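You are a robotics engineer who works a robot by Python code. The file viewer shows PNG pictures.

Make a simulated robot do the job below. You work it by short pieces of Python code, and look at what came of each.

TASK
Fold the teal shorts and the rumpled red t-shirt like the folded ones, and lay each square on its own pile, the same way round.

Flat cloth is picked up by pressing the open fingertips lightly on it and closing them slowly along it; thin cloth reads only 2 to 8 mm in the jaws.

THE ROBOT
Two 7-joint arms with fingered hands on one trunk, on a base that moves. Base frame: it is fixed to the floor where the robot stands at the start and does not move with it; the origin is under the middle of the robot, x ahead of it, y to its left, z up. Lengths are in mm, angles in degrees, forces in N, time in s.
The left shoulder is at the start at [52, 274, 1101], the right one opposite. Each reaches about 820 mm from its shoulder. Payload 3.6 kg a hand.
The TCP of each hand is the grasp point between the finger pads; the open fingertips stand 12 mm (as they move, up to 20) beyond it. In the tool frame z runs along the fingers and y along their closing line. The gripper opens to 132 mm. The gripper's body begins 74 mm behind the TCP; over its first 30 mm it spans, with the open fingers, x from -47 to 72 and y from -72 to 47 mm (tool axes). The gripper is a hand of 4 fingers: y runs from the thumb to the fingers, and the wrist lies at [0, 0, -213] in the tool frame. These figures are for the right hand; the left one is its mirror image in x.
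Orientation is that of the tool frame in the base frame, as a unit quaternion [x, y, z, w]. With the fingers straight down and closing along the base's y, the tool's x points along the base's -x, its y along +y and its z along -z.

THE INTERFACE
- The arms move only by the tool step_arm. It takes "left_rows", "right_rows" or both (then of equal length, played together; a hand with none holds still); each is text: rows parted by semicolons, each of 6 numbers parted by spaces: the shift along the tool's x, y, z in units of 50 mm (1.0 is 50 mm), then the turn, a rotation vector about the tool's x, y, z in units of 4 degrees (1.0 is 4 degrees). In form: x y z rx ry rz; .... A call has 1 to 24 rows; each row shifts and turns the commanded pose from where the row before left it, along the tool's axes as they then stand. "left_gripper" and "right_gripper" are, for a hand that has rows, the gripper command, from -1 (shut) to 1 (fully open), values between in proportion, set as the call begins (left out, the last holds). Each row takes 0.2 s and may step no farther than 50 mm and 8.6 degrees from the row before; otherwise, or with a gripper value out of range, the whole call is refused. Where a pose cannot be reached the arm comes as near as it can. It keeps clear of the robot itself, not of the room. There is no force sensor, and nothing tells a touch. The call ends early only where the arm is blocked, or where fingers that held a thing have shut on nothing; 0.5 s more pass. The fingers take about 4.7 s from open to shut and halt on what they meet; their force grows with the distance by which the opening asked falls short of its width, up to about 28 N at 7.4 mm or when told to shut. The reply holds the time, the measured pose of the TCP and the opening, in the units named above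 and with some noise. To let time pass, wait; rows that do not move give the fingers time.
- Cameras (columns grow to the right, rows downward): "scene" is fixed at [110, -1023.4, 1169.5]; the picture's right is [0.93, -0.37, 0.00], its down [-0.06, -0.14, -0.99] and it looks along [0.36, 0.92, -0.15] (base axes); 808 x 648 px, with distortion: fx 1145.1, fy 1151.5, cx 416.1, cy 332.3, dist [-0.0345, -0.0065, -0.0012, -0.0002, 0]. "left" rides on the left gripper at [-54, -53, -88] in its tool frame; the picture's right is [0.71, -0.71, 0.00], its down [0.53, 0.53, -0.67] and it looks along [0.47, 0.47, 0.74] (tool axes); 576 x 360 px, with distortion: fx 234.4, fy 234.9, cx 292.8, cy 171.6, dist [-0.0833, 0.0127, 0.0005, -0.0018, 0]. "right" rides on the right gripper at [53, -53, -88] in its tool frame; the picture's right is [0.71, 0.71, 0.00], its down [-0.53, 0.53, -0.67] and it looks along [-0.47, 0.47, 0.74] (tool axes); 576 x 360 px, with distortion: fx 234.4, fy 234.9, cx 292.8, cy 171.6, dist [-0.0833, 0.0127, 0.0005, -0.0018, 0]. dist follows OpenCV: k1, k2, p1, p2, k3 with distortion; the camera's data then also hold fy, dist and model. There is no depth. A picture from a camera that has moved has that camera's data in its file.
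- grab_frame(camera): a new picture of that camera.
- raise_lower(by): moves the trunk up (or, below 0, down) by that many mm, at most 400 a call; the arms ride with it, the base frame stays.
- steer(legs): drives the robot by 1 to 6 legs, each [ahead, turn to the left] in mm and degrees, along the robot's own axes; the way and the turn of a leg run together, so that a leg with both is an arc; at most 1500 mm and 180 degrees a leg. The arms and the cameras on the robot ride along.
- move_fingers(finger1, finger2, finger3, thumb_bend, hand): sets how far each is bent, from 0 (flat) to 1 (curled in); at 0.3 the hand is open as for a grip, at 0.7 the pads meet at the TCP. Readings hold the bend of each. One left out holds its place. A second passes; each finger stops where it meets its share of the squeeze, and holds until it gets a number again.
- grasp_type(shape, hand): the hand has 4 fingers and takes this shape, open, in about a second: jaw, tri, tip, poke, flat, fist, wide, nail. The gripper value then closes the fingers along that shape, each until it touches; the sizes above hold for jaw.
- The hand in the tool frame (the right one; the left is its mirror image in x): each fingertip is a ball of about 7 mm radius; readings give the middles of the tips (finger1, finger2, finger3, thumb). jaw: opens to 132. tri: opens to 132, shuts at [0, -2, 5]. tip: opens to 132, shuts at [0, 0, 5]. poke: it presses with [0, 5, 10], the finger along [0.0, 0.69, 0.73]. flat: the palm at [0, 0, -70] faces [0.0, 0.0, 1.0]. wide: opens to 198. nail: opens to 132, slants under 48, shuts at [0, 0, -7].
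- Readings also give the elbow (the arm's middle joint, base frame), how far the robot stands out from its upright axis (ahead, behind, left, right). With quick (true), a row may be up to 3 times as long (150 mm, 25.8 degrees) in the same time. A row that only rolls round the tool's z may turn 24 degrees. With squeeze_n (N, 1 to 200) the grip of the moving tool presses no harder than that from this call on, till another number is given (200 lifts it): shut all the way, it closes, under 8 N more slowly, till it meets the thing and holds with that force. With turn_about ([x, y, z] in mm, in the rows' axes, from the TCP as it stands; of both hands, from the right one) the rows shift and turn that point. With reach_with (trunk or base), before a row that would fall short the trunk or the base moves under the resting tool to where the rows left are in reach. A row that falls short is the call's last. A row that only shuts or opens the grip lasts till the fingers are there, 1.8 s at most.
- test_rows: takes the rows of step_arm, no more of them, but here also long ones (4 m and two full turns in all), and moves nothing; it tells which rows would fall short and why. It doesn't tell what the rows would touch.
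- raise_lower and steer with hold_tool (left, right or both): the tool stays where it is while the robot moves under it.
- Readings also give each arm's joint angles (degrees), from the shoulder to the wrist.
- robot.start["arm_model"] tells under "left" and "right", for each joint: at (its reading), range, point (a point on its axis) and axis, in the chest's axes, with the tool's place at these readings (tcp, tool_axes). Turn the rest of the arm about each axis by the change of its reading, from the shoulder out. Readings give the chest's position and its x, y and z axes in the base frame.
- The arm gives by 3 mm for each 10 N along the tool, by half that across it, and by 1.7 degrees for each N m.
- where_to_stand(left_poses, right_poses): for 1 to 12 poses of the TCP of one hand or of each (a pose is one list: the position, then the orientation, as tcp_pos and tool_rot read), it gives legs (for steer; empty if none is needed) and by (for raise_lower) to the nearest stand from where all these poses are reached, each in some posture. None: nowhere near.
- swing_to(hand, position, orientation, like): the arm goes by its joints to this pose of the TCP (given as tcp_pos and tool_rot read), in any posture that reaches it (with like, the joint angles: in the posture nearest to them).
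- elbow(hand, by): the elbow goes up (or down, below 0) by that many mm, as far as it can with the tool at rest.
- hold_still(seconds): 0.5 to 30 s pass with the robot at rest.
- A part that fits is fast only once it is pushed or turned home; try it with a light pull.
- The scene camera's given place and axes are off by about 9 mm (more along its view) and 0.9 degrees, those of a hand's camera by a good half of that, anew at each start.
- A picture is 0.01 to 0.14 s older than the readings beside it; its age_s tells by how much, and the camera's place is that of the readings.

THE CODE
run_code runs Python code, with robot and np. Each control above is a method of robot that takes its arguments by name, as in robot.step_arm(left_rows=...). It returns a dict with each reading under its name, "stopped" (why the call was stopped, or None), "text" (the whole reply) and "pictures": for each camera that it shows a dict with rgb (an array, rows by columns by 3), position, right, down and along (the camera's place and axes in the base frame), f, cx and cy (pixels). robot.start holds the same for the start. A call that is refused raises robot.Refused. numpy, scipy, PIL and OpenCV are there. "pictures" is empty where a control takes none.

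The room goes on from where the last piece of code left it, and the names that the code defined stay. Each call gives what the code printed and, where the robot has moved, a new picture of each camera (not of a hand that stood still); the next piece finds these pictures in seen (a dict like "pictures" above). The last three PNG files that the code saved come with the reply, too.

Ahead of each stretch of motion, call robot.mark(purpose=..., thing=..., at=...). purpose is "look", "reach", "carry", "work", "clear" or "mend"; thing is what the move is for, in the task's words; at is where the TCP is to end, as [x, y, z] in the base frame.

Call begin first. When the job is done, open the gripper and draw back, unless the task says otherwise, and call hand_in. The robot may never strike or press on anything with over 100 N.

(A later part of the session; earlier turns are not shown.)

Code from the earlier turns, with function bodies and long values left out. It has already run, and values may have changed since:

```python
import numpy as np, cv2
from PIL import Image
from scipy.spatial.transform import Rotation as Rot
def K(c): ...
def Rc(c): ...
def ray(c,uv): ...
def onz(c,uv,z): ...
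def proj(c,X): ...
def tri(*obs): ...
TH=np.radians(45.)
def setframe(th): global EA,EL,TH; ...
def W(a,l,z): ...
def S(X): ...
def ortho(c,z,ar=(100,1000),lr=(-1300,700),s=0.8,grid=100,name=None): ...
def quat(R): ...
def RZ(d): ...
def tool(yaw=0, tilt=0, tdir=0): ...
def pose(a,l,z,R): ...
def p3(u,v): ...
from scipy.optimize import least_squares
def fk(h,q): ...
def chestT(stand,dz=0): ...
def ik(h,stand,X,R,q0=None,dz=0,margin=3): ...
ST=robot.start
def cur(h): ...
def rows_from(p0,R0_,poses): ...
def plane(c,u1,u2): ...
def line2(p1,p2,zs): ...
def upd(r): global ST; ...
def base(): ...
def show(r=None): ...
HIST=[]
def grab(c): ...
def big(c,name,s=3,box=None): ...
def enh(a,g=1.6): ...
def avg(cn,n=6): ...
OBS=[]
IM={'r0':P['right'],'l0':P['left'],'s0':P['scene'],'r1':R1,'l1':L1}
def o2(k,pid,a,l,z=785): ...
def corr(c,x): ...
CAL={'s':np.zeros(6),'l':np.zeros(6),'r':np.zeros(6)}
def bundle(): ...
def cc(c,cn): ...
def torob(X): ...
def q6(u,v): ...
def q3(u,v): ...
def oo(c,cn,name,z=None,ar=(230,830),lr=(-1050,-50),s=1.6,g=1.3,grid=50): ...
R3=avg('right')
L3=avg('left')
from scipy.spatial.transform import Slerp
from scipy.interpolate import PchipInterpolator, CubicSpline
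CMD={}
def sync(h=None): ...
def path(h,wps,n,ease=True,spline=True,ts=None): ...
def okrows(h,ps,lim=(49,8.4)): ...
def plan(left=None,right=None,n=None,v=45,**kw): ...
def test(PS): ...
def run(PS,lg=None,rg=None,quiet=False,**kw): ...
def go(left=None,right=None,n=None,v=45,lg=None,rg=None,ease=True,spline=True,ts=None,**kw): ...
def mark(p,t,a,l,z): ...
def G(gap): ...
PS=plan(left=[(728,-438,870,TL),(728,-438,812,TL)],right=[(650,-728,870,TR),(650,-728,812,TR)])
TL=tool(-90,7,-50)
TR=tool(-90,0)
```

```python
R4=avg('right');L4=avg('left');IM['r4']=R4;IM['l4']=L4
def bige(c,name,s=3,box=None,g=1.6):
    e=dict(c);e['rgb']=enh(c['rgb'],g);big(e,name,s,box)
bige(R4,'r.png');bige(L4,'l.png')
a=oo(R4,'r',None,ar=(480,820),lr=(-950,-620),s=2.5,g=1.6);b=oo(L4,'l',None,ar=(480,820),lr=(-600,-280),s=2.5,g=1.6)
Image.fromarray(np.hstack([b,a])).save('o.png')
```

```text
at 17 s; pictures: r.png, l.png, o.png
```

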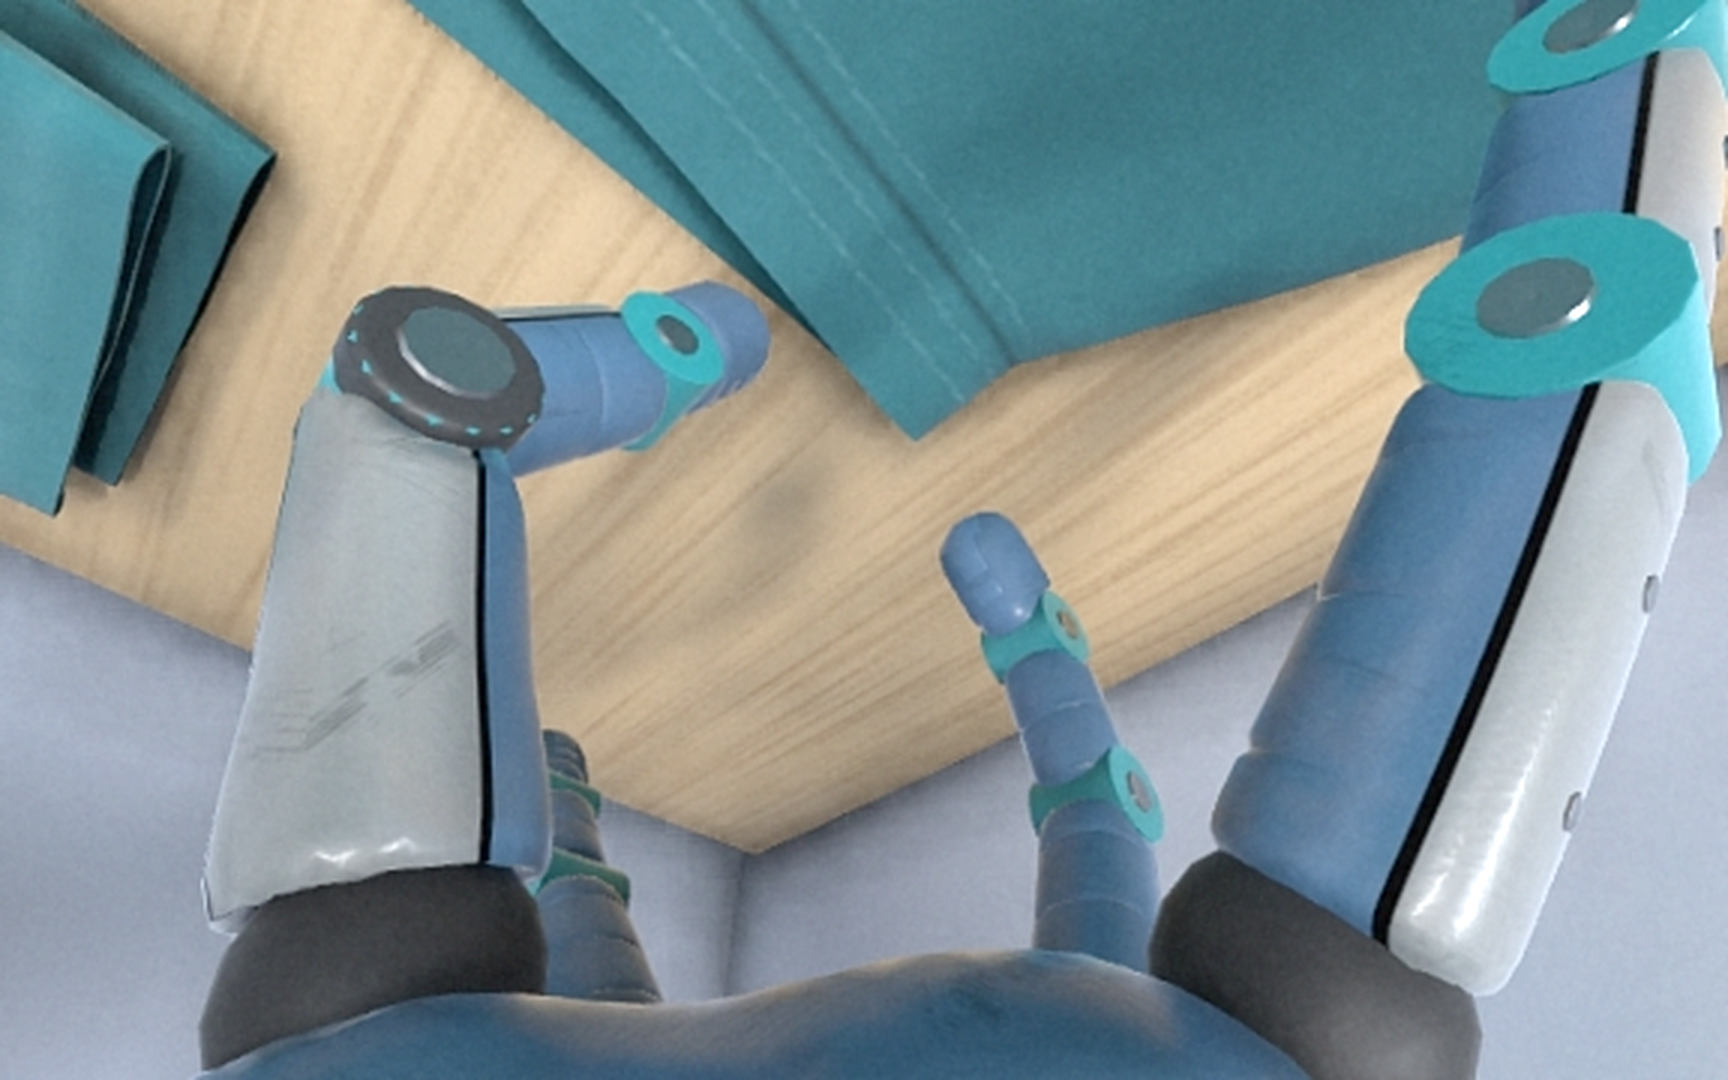

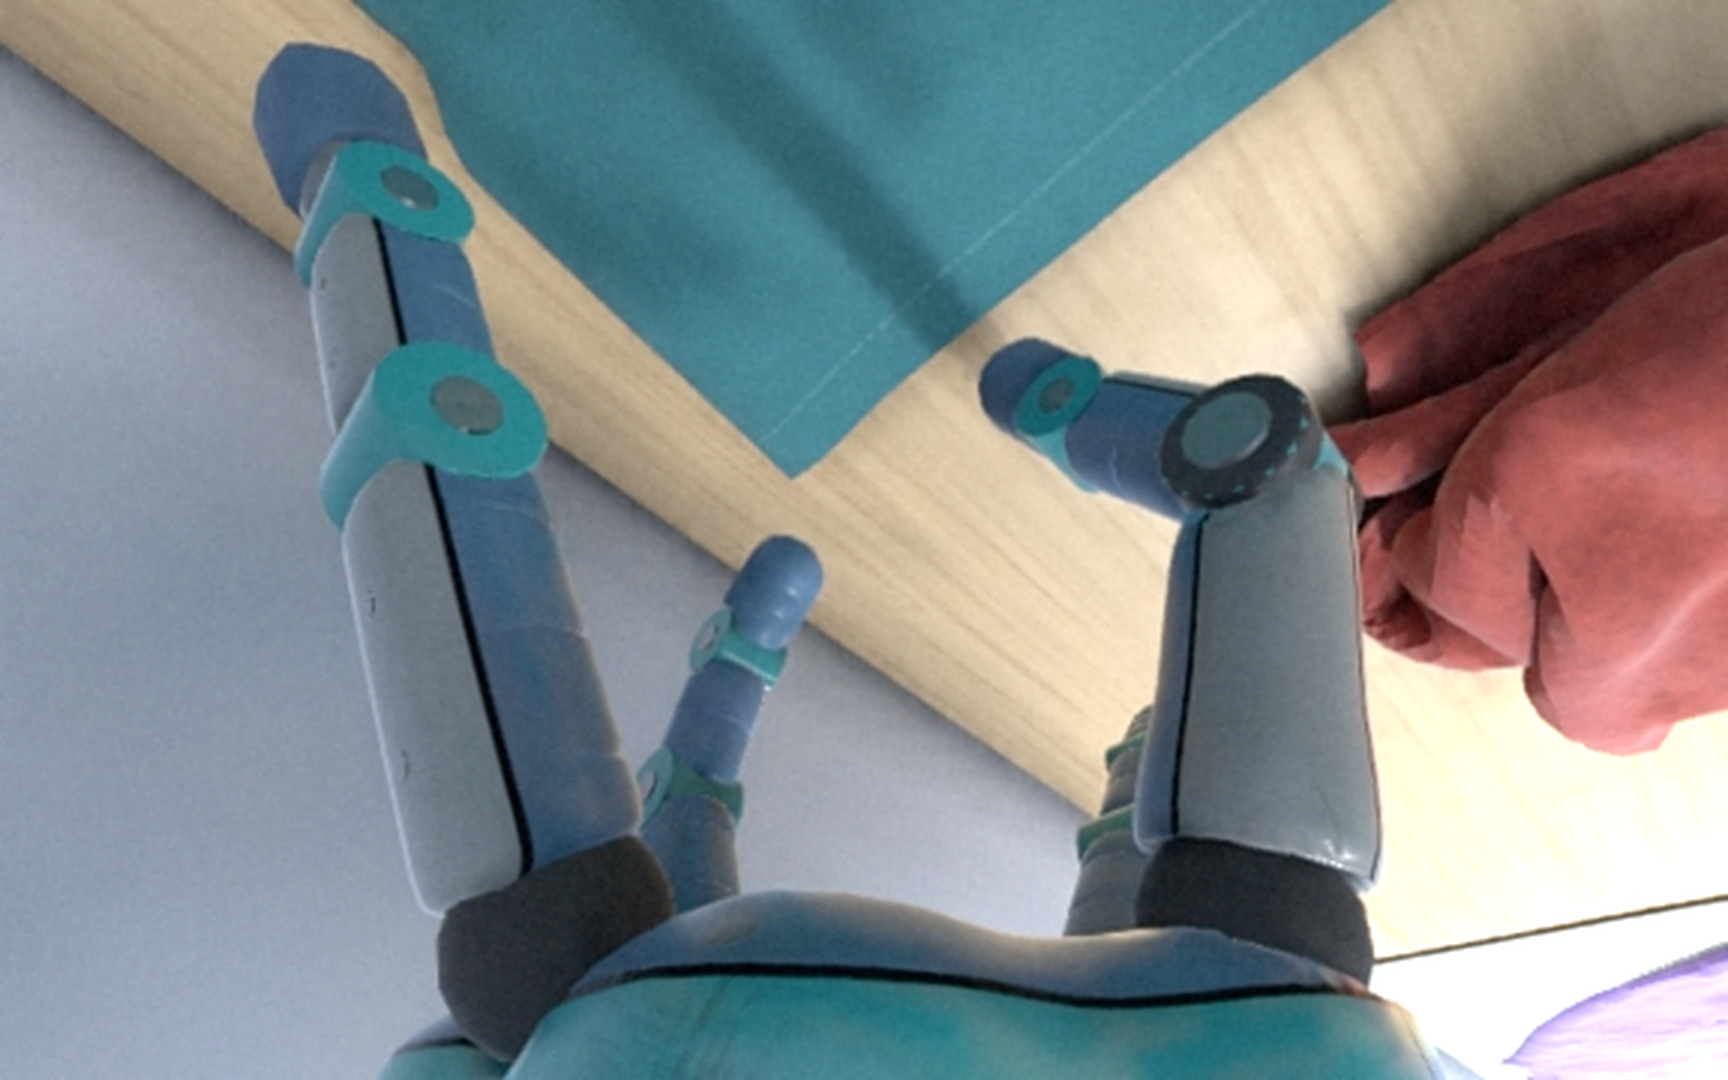

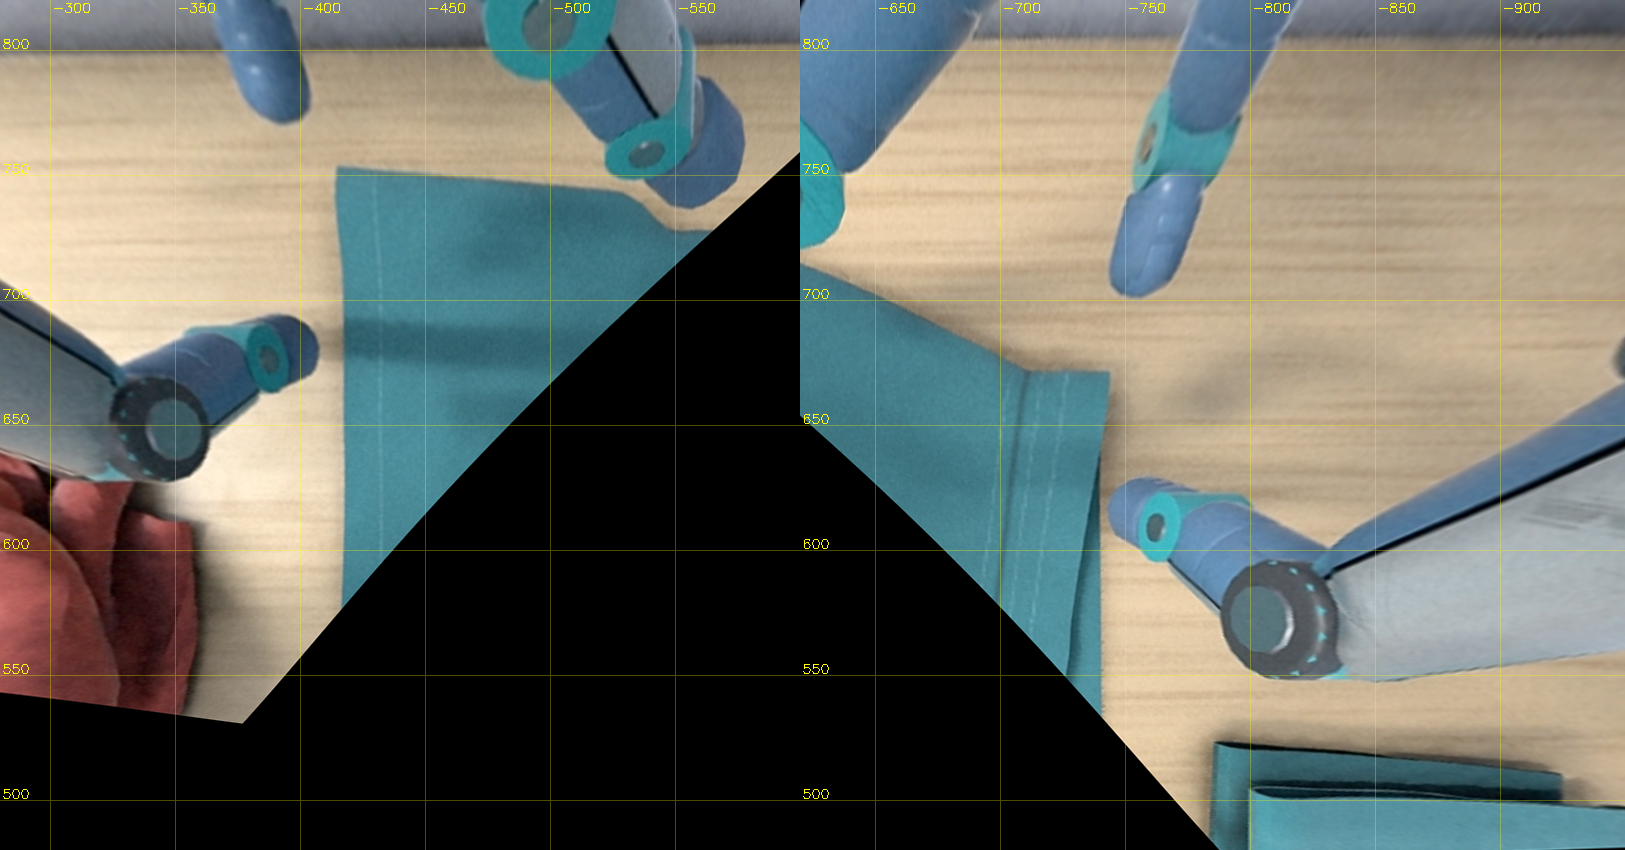

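```python
for pid,u,v in [('fwo',918,441),('p1',166,148),('p2',56,516),('B10',1000,742),('B11',1300,590)]: OBS.append(('r4',pid,np.array(p3(u,v))))
for pid,u,v in [('fwo',455,392),('jn',620,215),('cr',892,360),('fho',886,662),('fhi',1046,492),('nhi',1112,431),('p1',350,49),('B12',600,597),('B13',1000,741),('F13',1550,115)]: OBS.append(('r3',pid,np.array(p3(u,v))))
for pid,u,v in [('fho',795,478),('B14',150,155),('B15',1000,750)]: OBS.append(('l4',pid,np.array(p3(u,v))))
OBS.append(('l1','p2',np.array([20+333/4-.4,400/4-.4])));OBS.append(('l1','nwo',np.array([20+815/4-.4,432/4-.4])))
def o3(k,pid,x,y,l0=-50,a0=830,s=1.6,z=806): OBS.append((k,pid,proj(cc(IM[k],k),W(a0-y/s,l0-x/s,z))[0]))
for pid,x,y in [('fwo',1114,250),('nwo',1118,695),('jn',1039,479),('cr',798,489),('fho',579,123),('nhi',587,534),('p1',1205,483),('F14',300,917),('B16',800,62)]: o3('r2',pid,x,y)
bundle()
for pid,u,v in [('p3',275,153),('p4',116,485)]: print(pid,S(onz(cc(R4,'r'),p3(u,v),813)))
print(S(onz(cc(R4,'r'),p3(752,853),801)),S(onz(cc(R4,'r'),p3(100,592),801)))
```

```text
cost 197.2219952215733 234 zt,af,ab,th [797.12, 262.03, 813.21, 47.79] sd [2.9 2.1 3.2 0.2]
s [-0.19, 0.93, 0.02, -3.85, -1.81, 0.17]
l [-0.02, 0.14, 0.28, -4.3, 5.45, -0.53]
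r [0.11, -0.27, 0.16, -2.42, 5.03, 9.87]
bl [ 133.8 -700.2  782.2]
cr [ 539.2 -543.4  800.5]
fhi [ 564.1 -414.3  802.8]
fho [ 758.6 -410.   807. ]
fwo [ 661.2 -741.7  827.9]
jn [ 539.1 -695.7  805.8]
nhi [ 507.2 -413.4  803.8]
nho [ 317.3 -416.3  804.9]
nwo [ 400.1 -747.4  816.1]
p1 [ 516.6 -798.7  827. ]
p2 [ 515.5 -918.8  833.7]
p3 [ 529.8 -787.9  813. ]
p4 [ 518.9 -919.7  813. ]
[  818.2 -1003.2   801. ] [  515.5 -1009.8   801. ]
at 17 s; pictures: none, as the robot has not moved
```

```python
def bundle(extra=None,pr=True):
    keys=list(IM);pids=sorted({o[1] for o in OBS if o[1][0] not in 'FB'});pids=[p for p in pids if sum(o[1]==p for o in OBS)>1]
    X0=[tri(*[(IM[o[0]],o[2]) for o in OBS if o[1]==p])[0] for p in pids]
    x0=np.r_[np.zeros(18),np.zeros(6*len(keys)),800,258,800,np.degrees(TH),np.ravel(X0)]
    n0=18+6*len(keys)
    def f(x,lab=None):
        cal=dict(zip('slr',x[:18].reshape(3,6)));per=dict(zip(keys,x[18:n0].reshape(-1,6)))
        zt,af,ab,th=x[n0:n0+4];X=dict(zip(pids,x[n0+4:].reshape(-1,3)))
        C={k:corr(IM[k],cal[k[0]]+per[k]) for k in keys};res=[]
        ea=np.array([np.cos(np.radians(th)),np.sin(np.radians(th)),0])
        for k,p,uv in OBS:
            sg=1.5 if k[0]=='s' else 0.7
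            if p[0] in 'FB':
                Q=onz(C[k],uv,zt);Q2=Q-ea*(Q@ea-(af if p[0]=='F' else ab));e=(proj(C[k],Q2)[0]-uv)/sg
            elif p in X: e=(proj(C[k],X[p])[0]-uv)/sg
            else: continue
            res+=list(e)
            if lab is not None and np.linalg.norm(e)>2: lab.append((k,p,e*sg))
        for p in ('nhi','fhi','cr','jn'): res.append((X[p][2]-zt-4)/2)
        if extra: res.append((zt-extra)/1.)
        res+=list(cal['s']/[.6,.6,.6,6,6,10])+list(cal['l']/[.35,.35,.35,3.5,3.5,4])+list(cal['r']/[.35,.35,.35,3.5,3.5,4])
        for k in keys: res+=list(per[k]/([.15,.15,.15,1.5,1.5,1.5] if k[0]!='s' else [1e-3]*6))
        return np.array(res)
    r=least_squares(f,x0,loss='soft_l1');x=r.x
    cov=np.linalg.inv(r.jac.T@r.jac);lab=[];f(x,lab);print(lab)
    print('cost',r.cost,len(r.fun),'zt,af,ab,th',x[n0:n0+4].round(2).tolist(),'sd',np.sqrt(np.diag(cov))[n0:n0+4])
    for k,v in zip('slr',x[:18].reshape(3,6)): CAL[k]=v;print(k,v.round(2).tolist())
    for p,v in zip(pids,x[n0+4:].reshape(-1,3)): print(p,S(v))
    return x[n0:n0+4]
bundle()
```

```text
[('r0', 'jn', array([1.3, 0.6])), ('l1', 'F6', array([-0.8,  1.3])), ('s0', 'cr', array([3.9, 1.9])), ('s0', 'F10', array([ 0.7, -4. ])), ('r3', 'p1', array([14.2,  0.3])), ('r2', 'p1', array([ 0.2, -4.6]))]
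cost 61.47122854101907 232 zt,af,ab,th [797.51, 260.15, 807.75, 47.61] sd [3.9 2.6 4.1 0.2]
s [-0.22, 0.86, -0.07, -5.23, -0.15, -0.39]
l [-0.02, 0.12, 0.23, -2.94, 2.1, -0.96]
r [0.06, -0.14, 0.03, -0.85, 2.21, 9.97]
bl [ 130.  -698.3  783.7]
cr [ 534.9 -544.8  800.5]
fhi [ 560.1 -416.1  802.5]
fho [ 750.7 -412.9  809.7]
fwo [ 662.6 -741.2  820.4]
jn [ 535.3 -696.5  805.6]
nhi [ 503.2 -415.   803.6]
nho [ 313.2 -417.5  806. ]
nwo [ 400.1 -746.7  808. ]
p1 [ 512.8 -796.7  817.4]
p2 [ 512.  -918.6  826.8]
at 17 s; pictures: none, as the robot has not moved
```

```python
OBS[:]=[o for o in OBS if not(o[0]=='r3' and o[1]=='p1')]
def zs():
    for h in ('left','right'):
        p,R=cur(h);T=np.array(ST[h+'_fingertips'])
        print(h,'cmd',S(CMD[h][0]),'meas',S(p),'tipz',T[:,2],'tipy',T[[1,3],1],'ballbottom',(p+T@R.T)[:,2]-7,'gap',ST[h+'_finger_gap'])
r=go(left=[(724,-437,845,TL),(727,-437,818,TL)],right=[(645,-726,840,TR),(645,-726,818,TR)],n=6,quiet=True);zs()
r=go(left=[(727,-437,812,TL)],right=[(645,-726,812,TR)],n=2,quiet=True);zs()
bige(r['pictures']['right'],'r.png',2);bige(r['pictures']['left'],'l.png',2)
```

```text
left cmd [ 727. -437.  818.] meas [ 725.9 -436.5  819.8] tipz [-4.2  4.8 -4.1  5.2] tipy [ 29.  -28.4] ballbottom [824.9 810.3 808.8 805.4] gap 43.4
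right cmd [ 645. -726.  818.] meas [ 643.9 -726.2  820.3] tipz [-10.5   6.3  -9.4   5.4] tipy [ 27.4 -29.1] ballbottom [823.4 807.  823.1 807.9] gap 42.7
left cmd [ 727. -437.  812.] meas [ 726.2 -436.8  817.3] tipz [-4.2  4.8 -4.1  5.2] tipy [ 29.  -28.4] ballbottom [822.7 807.8 806.1 803. ] gap 44.0
right cmd [ 645. -726.  812.] meas [ 643.9 -726.   817.5] tipz [-10.5   6.3  -9.4   5.4] tipy [ 27.4 -29.1] ballbottom [820.6 804.2 820.3 805.1] gap 43.0
Traceback (most recent call last):
  File "code22", line 9, in <module>
    bige(r['pictures']['right'],'r.png',2);bige(r['pictures']['left'],'l.png',2)
         ~~~~~~~~~~~~~^^^^^^^^^
KeyError: 'right'
at 19 s; pictures: scene, right, left
```

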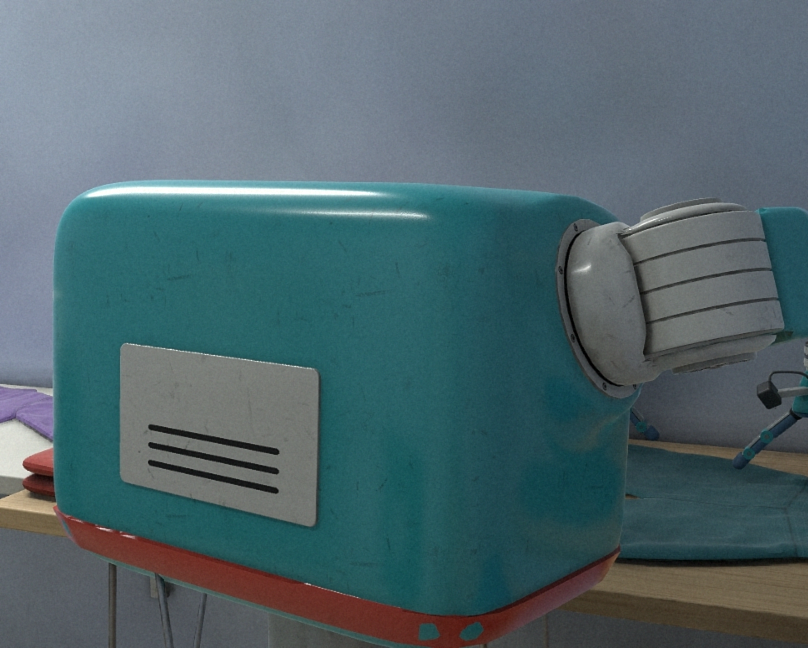

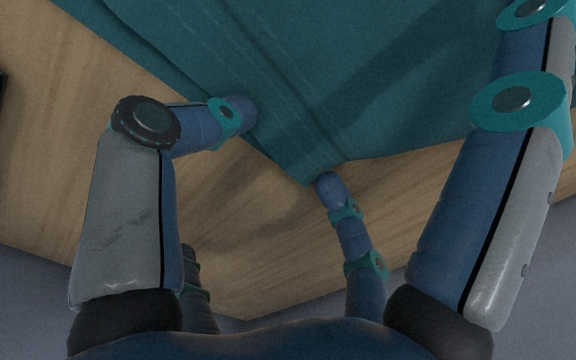

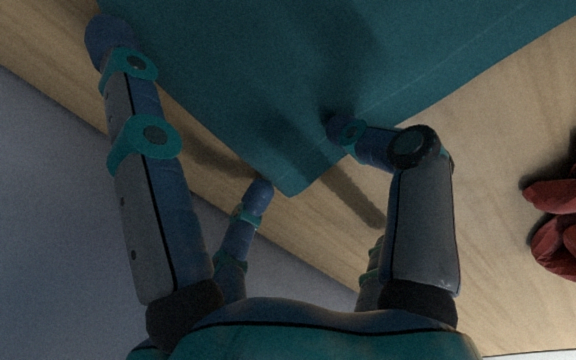

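```python
r=robot.grab_frame(camera='right');print(r['text'])
R5=avg('right',3);L5=avg('left',3)
print(S(R5['position']),S(L5['position']))
bige(R5,'r.png',5,box=(140,50,440,270));bige(L5,'l.png',5,box=(160,60,460,280))
```

```text
taken
[ 589.8 -673.7  904.8] [ 665.3 -481.8  904. ]
at 19 s; pictures: r.png, l.png
```

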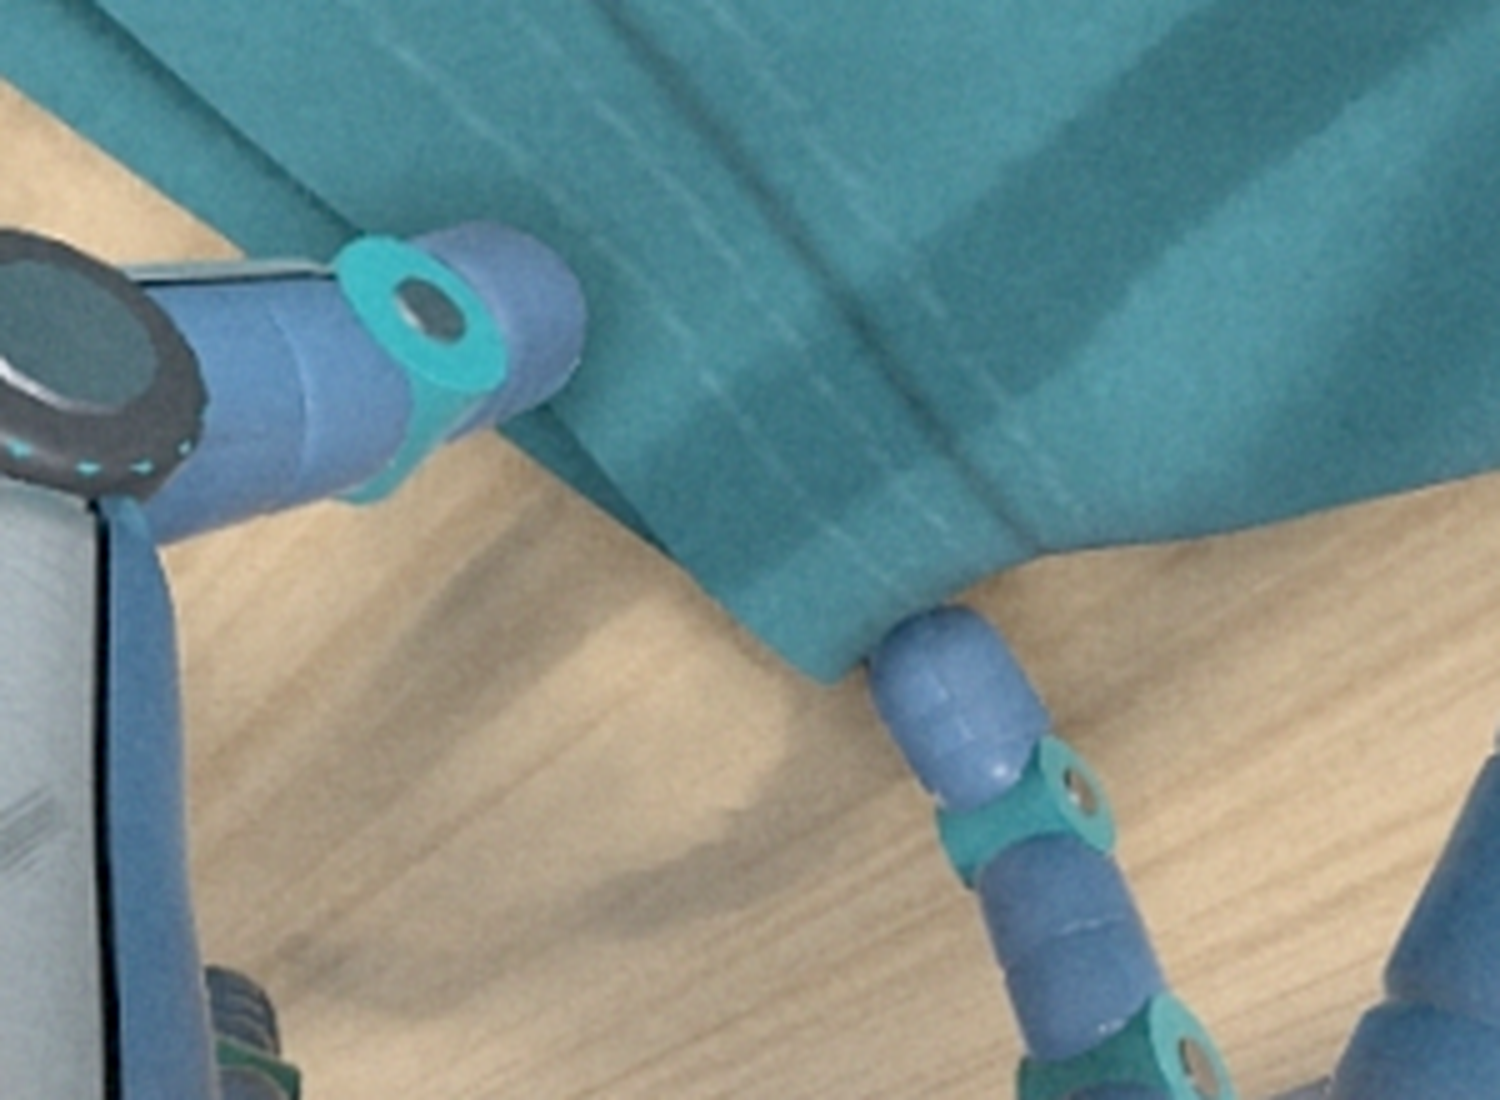

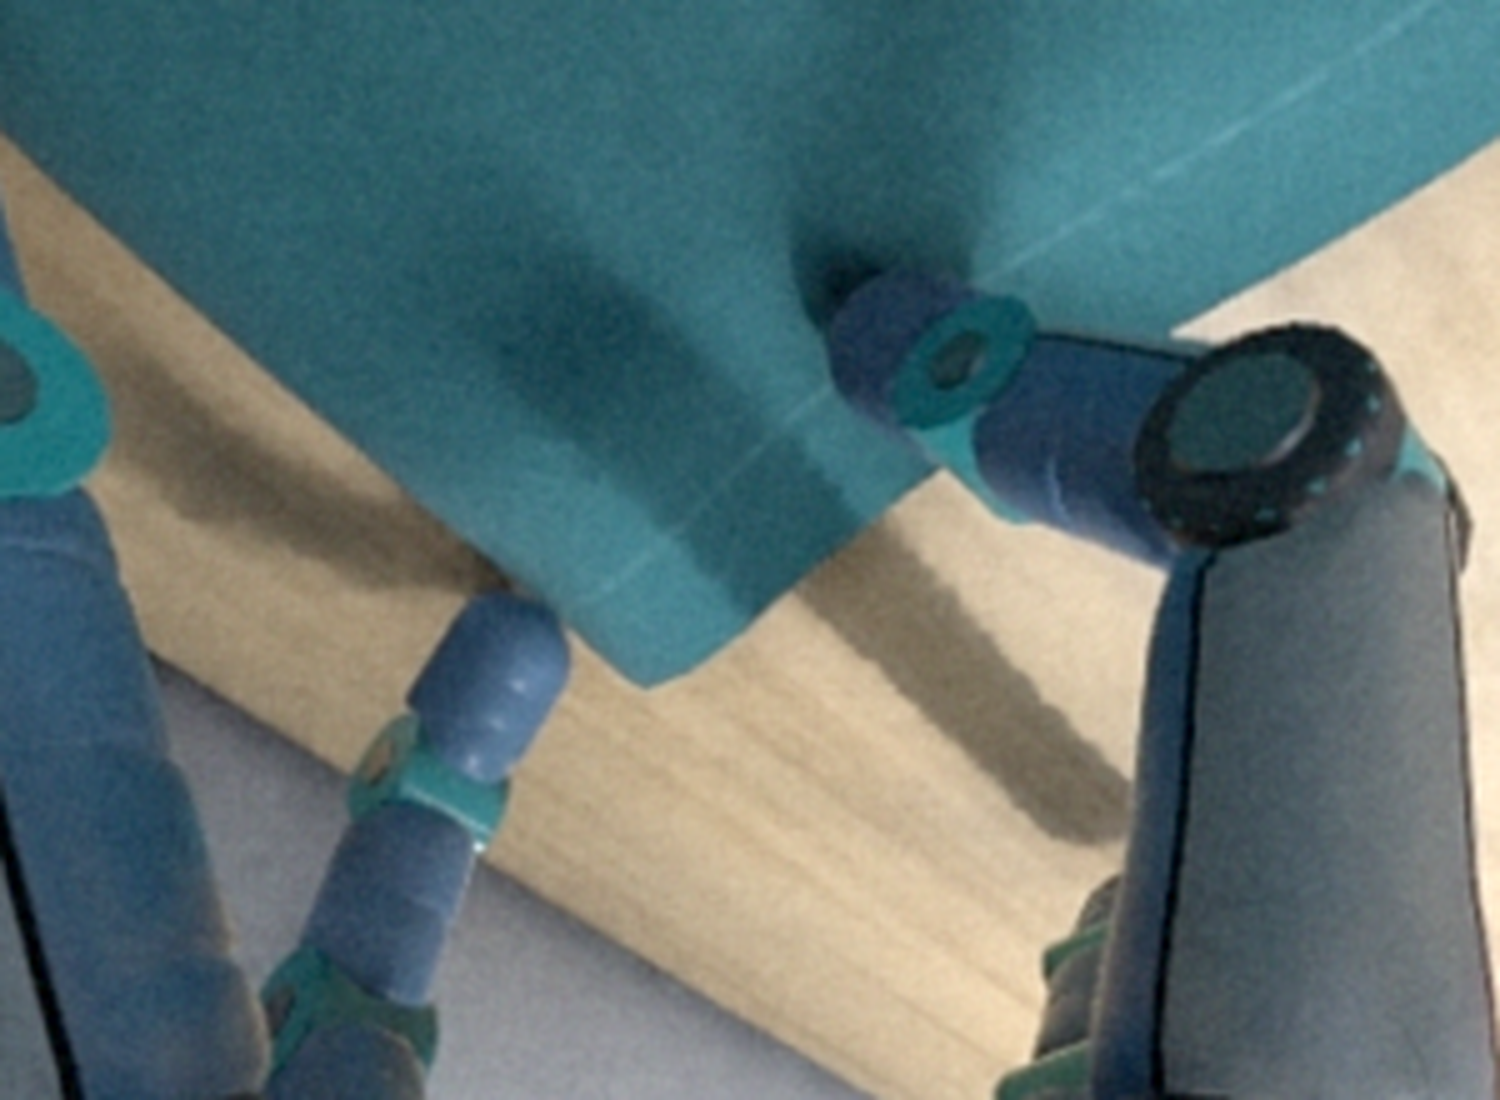

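```python
mark('work','teal shorts',727,-437,811)
r=go(left=[(727,-437,811,TL)],right=[(645,-726,811,TR)],n=10,lg=-1,rg=-1,quiet=True);zs()
def two(name='h.png',s=3,box=(130,40,450,290),g=1.6,n=3):
    global RR_,LL_
    RR_=avg('right',n);LL_=avg('left',n)
    a=[enh(c['rgb'],g)[box[1]:box[3],box[0]:box[2]] for c in (LL_,RR_)]
    im=Image.fromarray(np.hstack(a));im.resize((int(im.width*s),int(im.height*s)),Image.LANCZOS).save(name)
two()
```

```text
left cmd [ 727. -437.  811.] meas [ 726.6 -437.6  817.7] tipz [3.5 6.4 4.5 3.7] tipy [ 6.3 -6.6] ballbottom [814.2 804.9 799.3 806.4] gap 0.0
right cmd [ 645. -726.  811.] meas [ 644.  -725.4  817.2] tipz [3.6 6.4 4.7 5. ] tipy [ 5.6 -6.4] ballbottom [806.5 803.8 805.6 805.2] gap 0.0
at 23 s; pictures: scene, right, left, h.png
```

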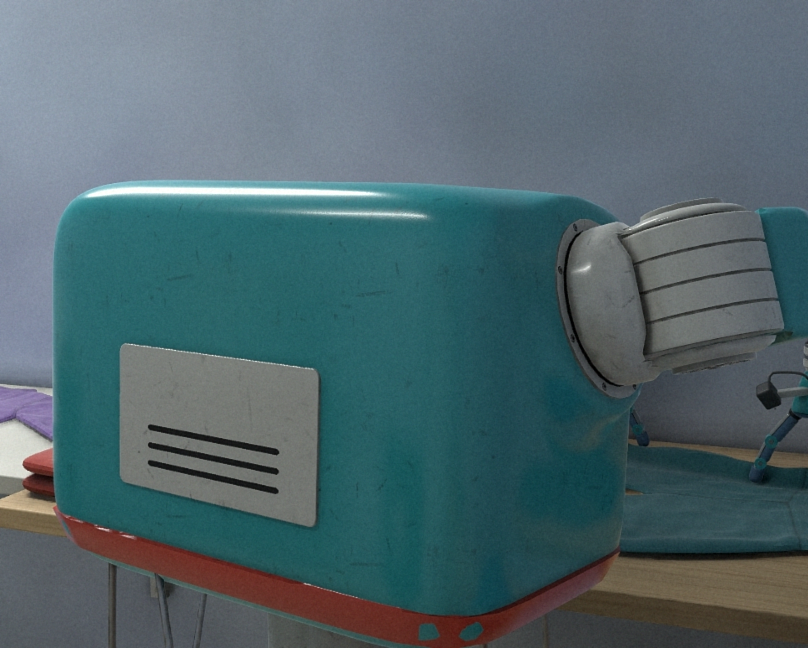

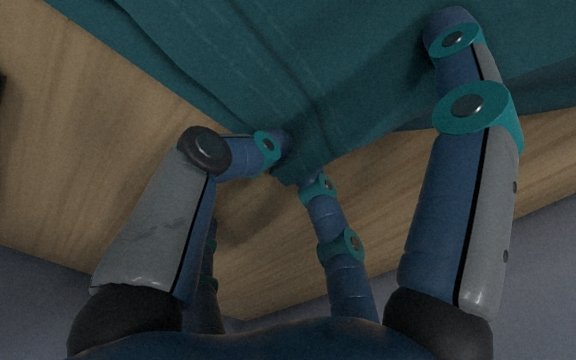

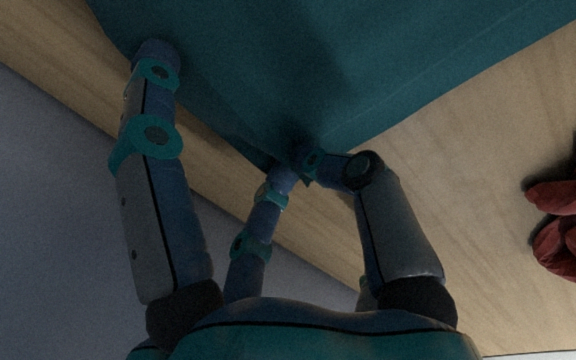

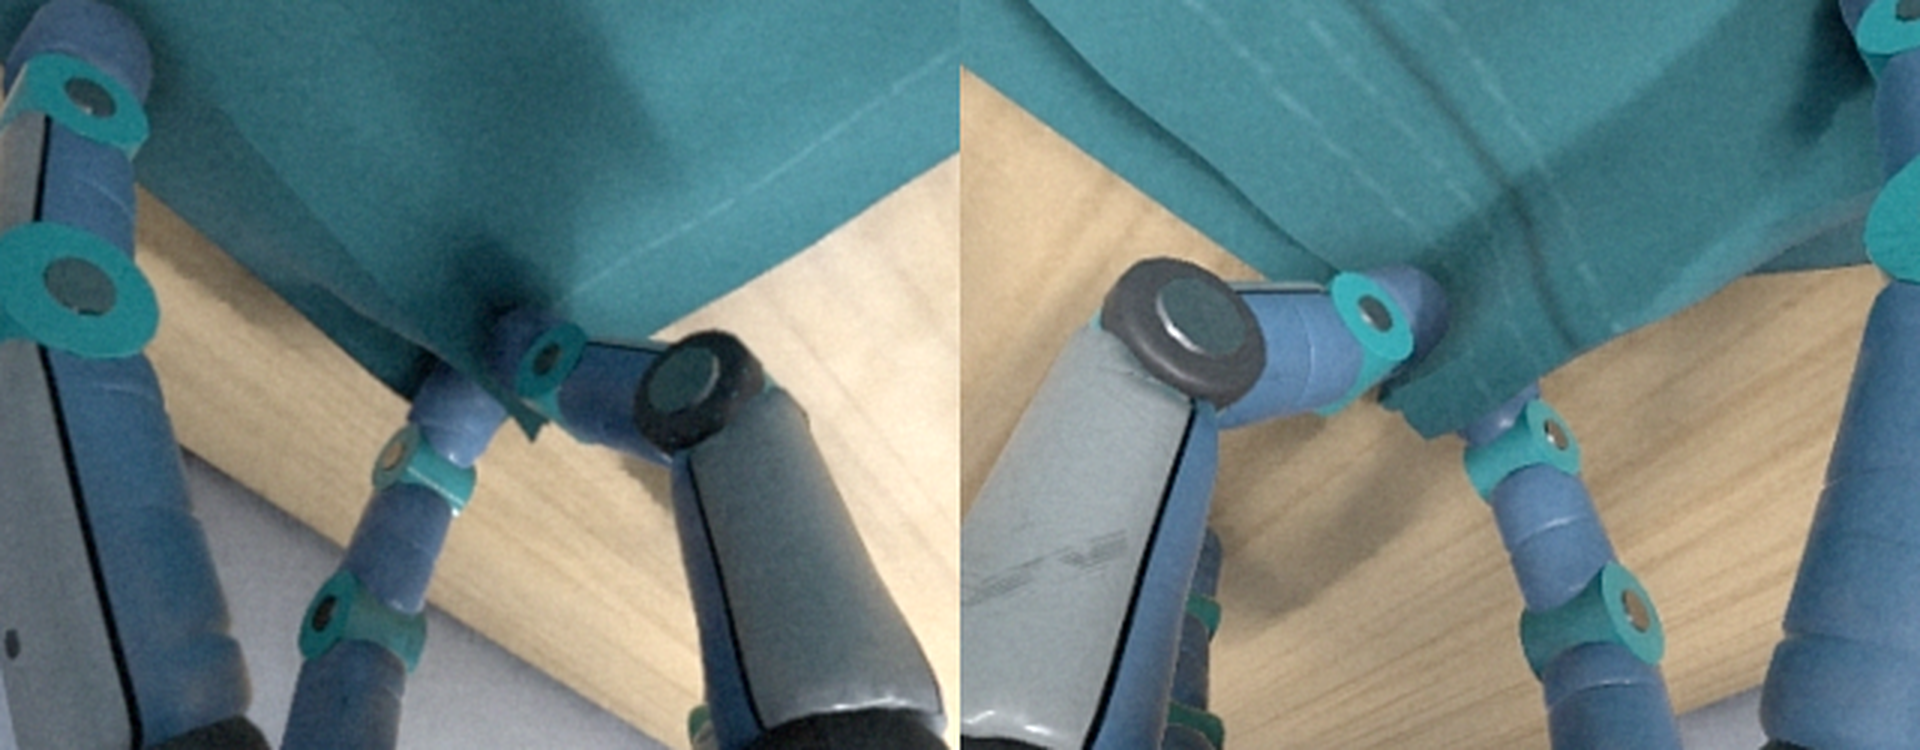

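```python
mark('work','teal shorts',372,-437,835)
TL2=tool(-90,4,-30);TR2=tool(-90,8,0)
r=go(left=[(712,-437,870,TL),(650,-437,935,TL2),(560,-437,962,TL2)],right=[(637,-726,848,TR),(603,-726,885,TR),(555,-726,900,TR2)],n=10,ts=[.27,.63,1])
def raw2(name='h.png',s=1.7,g=1.5,n=3):
    global RR_,LL_
    RR_=avg('right',n);LL_=avg('left',n)
    im=Image.fromarray(np.hstack([enh(c['rgb'],g) for c in (LL_,RR_)]));im.resize((int(im.width*s),int(im.height*s)),Image.LANCZOS).save(name)
raw2()
```

```text
t 25.7 stopped None base [  94.1 -381.   -13.2] chest [354.9, -183.8, 1073.2]
left [ 559.5 -437.3  963.9] z [0.06, -0.03, -1.0] y [1.0, 0.0, 0.06] gap 0.0 bend [0.27, 0.69, 0.28, 0.69] q [107.3, 37.9, -82.6, 91.4, -75.3, 83.1, -92.1] elb [ 504.7 -143.2 1193.1]
right [ 553.9 -725.5  902.2] z [0.14, -0.0, -0.99] y [0.99, 0.0, 0.14] gap 0.0 bend [0.27, 0.69, 0.28, 0.68] q [92.4, 59.5, -82.5, 95.9, 94.4, -76.8, 42.3] elb [ 288.5 -892.7 1146. ]
left cmd [ 560. -437.  962.] tips [[-75.4, 0.4, 3.5], [-0.3, 6.3, 6.4], [75.0, 0.0, 3.7], [0.1, -6.6, 3.7]]
right cmd [ 555. -726.  900.] tips [[75.2, 0.1, 4.9], [-0.3, 7.0, 6.9], [-75.1, -0.5, 4.7], [-0.1, -6.4, 5.0]]
at 26 s; pictures: scene, right, left, h.png
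```

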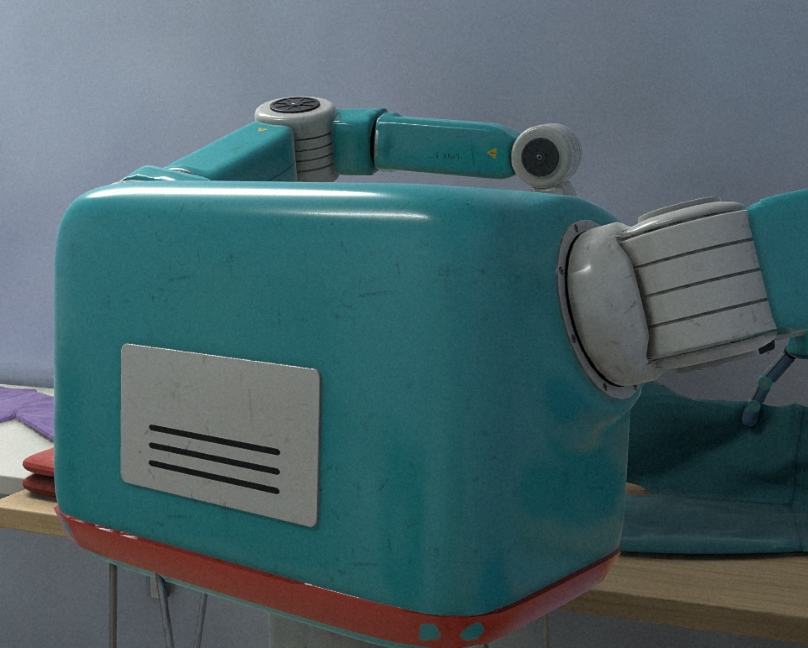

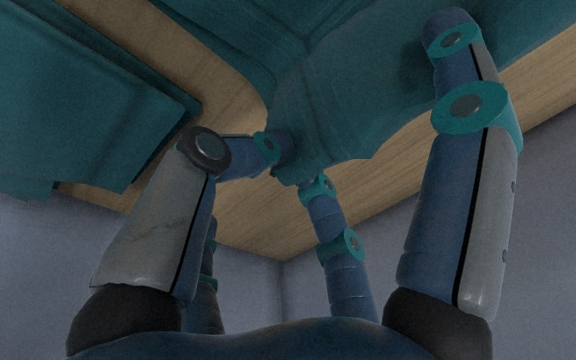

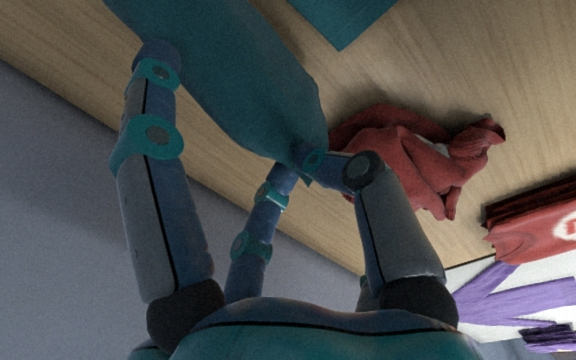

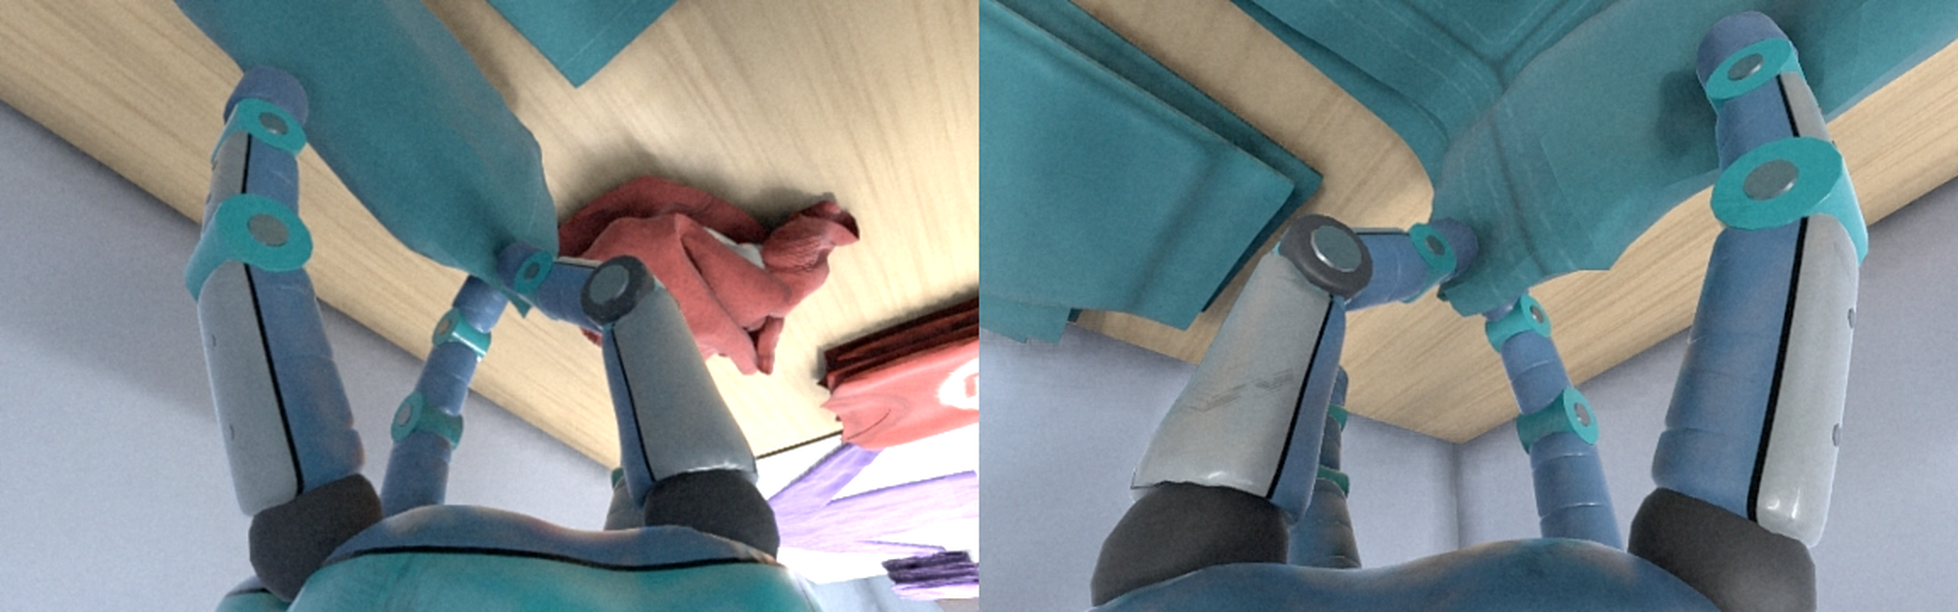

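```python
def at(c,cn,uv,z=803): return S(onz(cc(c,cn),uv,z))
print('nhi',at(LL_,'l',(577/1.7,87/1.7),803),'jn',at(RR_,'r',((1502-979)/1.7,88/1.7),805))
IM['r5']=RR_
a=oo(RR_,'r',None,z=803,ar=(380,700),lr=(-1020,-620),s=2.5,g=1.6);b=oo(LL_,'l',None,z=803,ar=(380,700),lr=(-600,-350),s=2.5,g=1.6)
Image.fromarray(np.hstack([b,a])).save('o.png')
for nm,uv in [('p1',(1294,176)),('p2',(1189,330)),('p3',(1322,177))]:
    uv=((uv[0]-979)/1.7,uv[1]/1.7)
    u4={'p1':(166,148),'p2':(56,516),'p3':(275,153)}[nm]
    X,e=tri((cc(RR_,'r'),uv),(cc(R4,'r'),p3(*u4)));print(nm,S(X),e)
```

```text
nhi [ 529.9 -422.   803. ] jn [ 558.5 -704.8  805. ]
p1 [ 514.6 -792.8  816.7] [1.6, 1.6]
p2 [ 514.2 -916.2  827.1] [0.4, 0.4]
p3 [ 525.9 -791.2  803.7] [0.5, 0.5]
at 26 s; pictures: o.png
```

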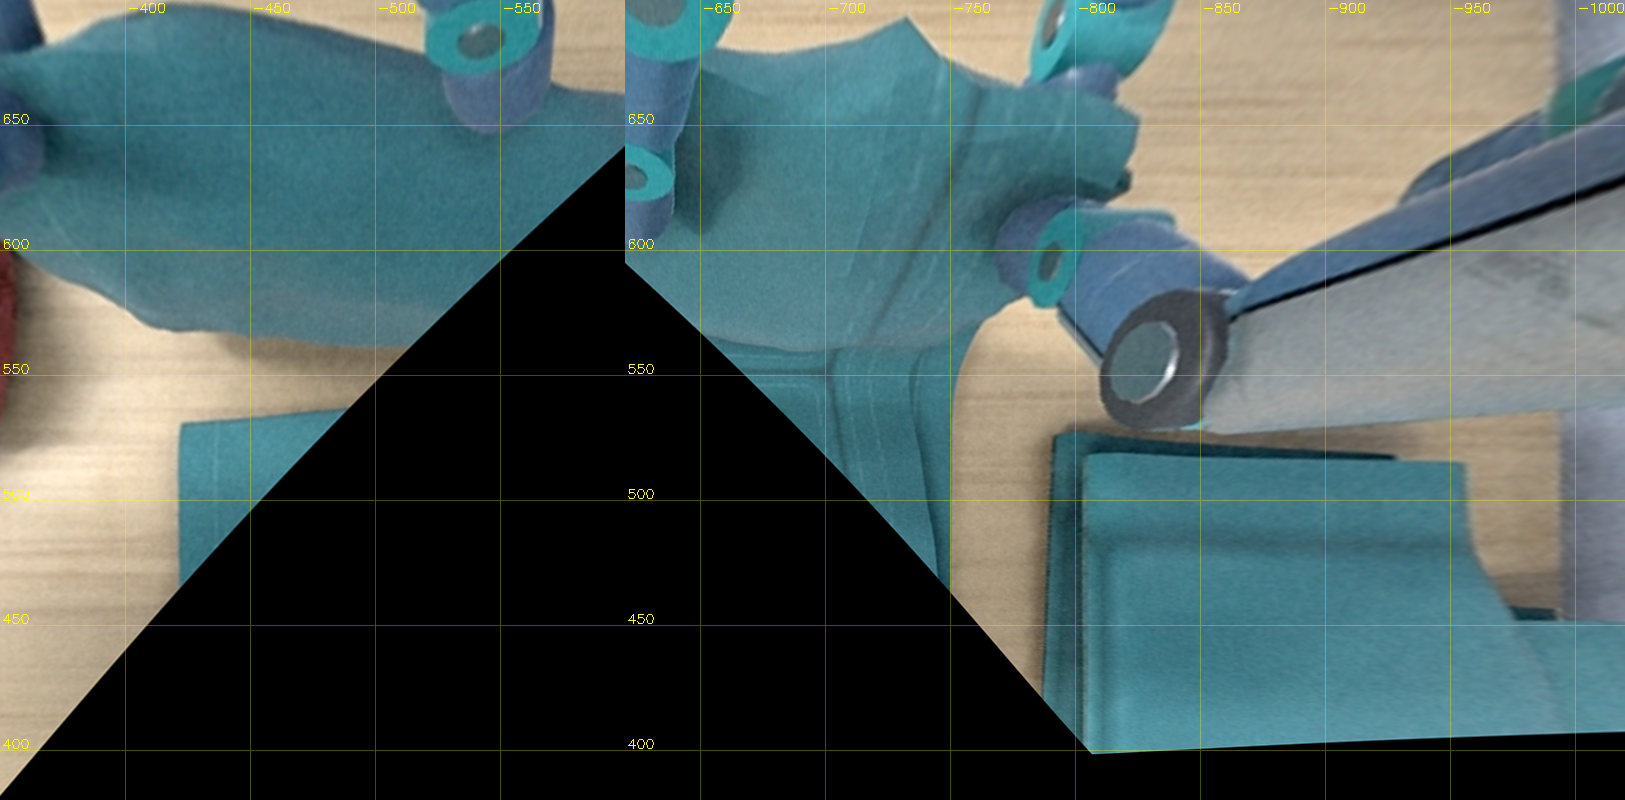

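```python
TL3=tool(-90,14,0);TR3=tool(-90,35,0)
PS=plan(left=[(470,-439,935,tool(-90,8,0)),(408,-440,875,TL3),(390,-441,828,TL3)],right=[(512,-728,888,tool(-90,20,0)),(480,-730,860,TR3),(468,-731,833,TR3)],n=10,ts=[.37,.72,1]);r=test(PS)
if 'every row' in r['text']:
    run(PS);raw2()
```

```text
10 every row is in reach
left fingertips at the last pose, as now bent (base frame): [[644.0, -65.0, 825.0], [594.0, -7.0, 824.0], [534.0, 38.0, 826.0], [585.0, -17.0, 824.0]]
right fingertips at the last pose, as now bent (base frame): [[800.0, -102.0, 831.0], [860.0, -147.0, 833.0], [910.0, -204.0, 832.0], [851.0, -157.0, 828.0]]
t 28.5 stopped None base [  94.1 -381.   -13.2] chest [354.3, -183.9, 1074.3]
left [ 389.1 -441.4  829.7] z [0.24, -0.0, -0.97] y [0.97, 0.0, 0.24] gap 0.0 bend [0.27, 0.69, 0.28, 0.69] q [107.1, 20.4, -94.9, 121.4, -99.6, 74.5, -42.5] elb [ 494.8 -232.8 1161.9]
right [ 466.5 -730.4  837. ] z [0.58, -0.0, -0.82] y [0.82, 0.01, 0.58] gap 0.0 bend [0.27, 0.69, 0.27, 0.68] q [75.2, 77.5, -86.3, 135.8, 42.6, -59.5, 78.1] elb [ 193.3 -956.4 1110. ]
left cmd [ 390. -441.  828.] tips [[-75.4, 0.4, 3.5], [-0.3, 6.3, 6.4], [75.0, 0.0, 3.7], [0.1, -6.6, 3.7]]
right cmd [ 468. -731.  833.] tips [[75.2, 0.1, 4.9], [-0.3, 7.0, 6.9], [-75.9, 0.6, 2.9], [0.0, -6.1, 4.4]]
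at 28 s; pictures: scene, right, left, h.png
```

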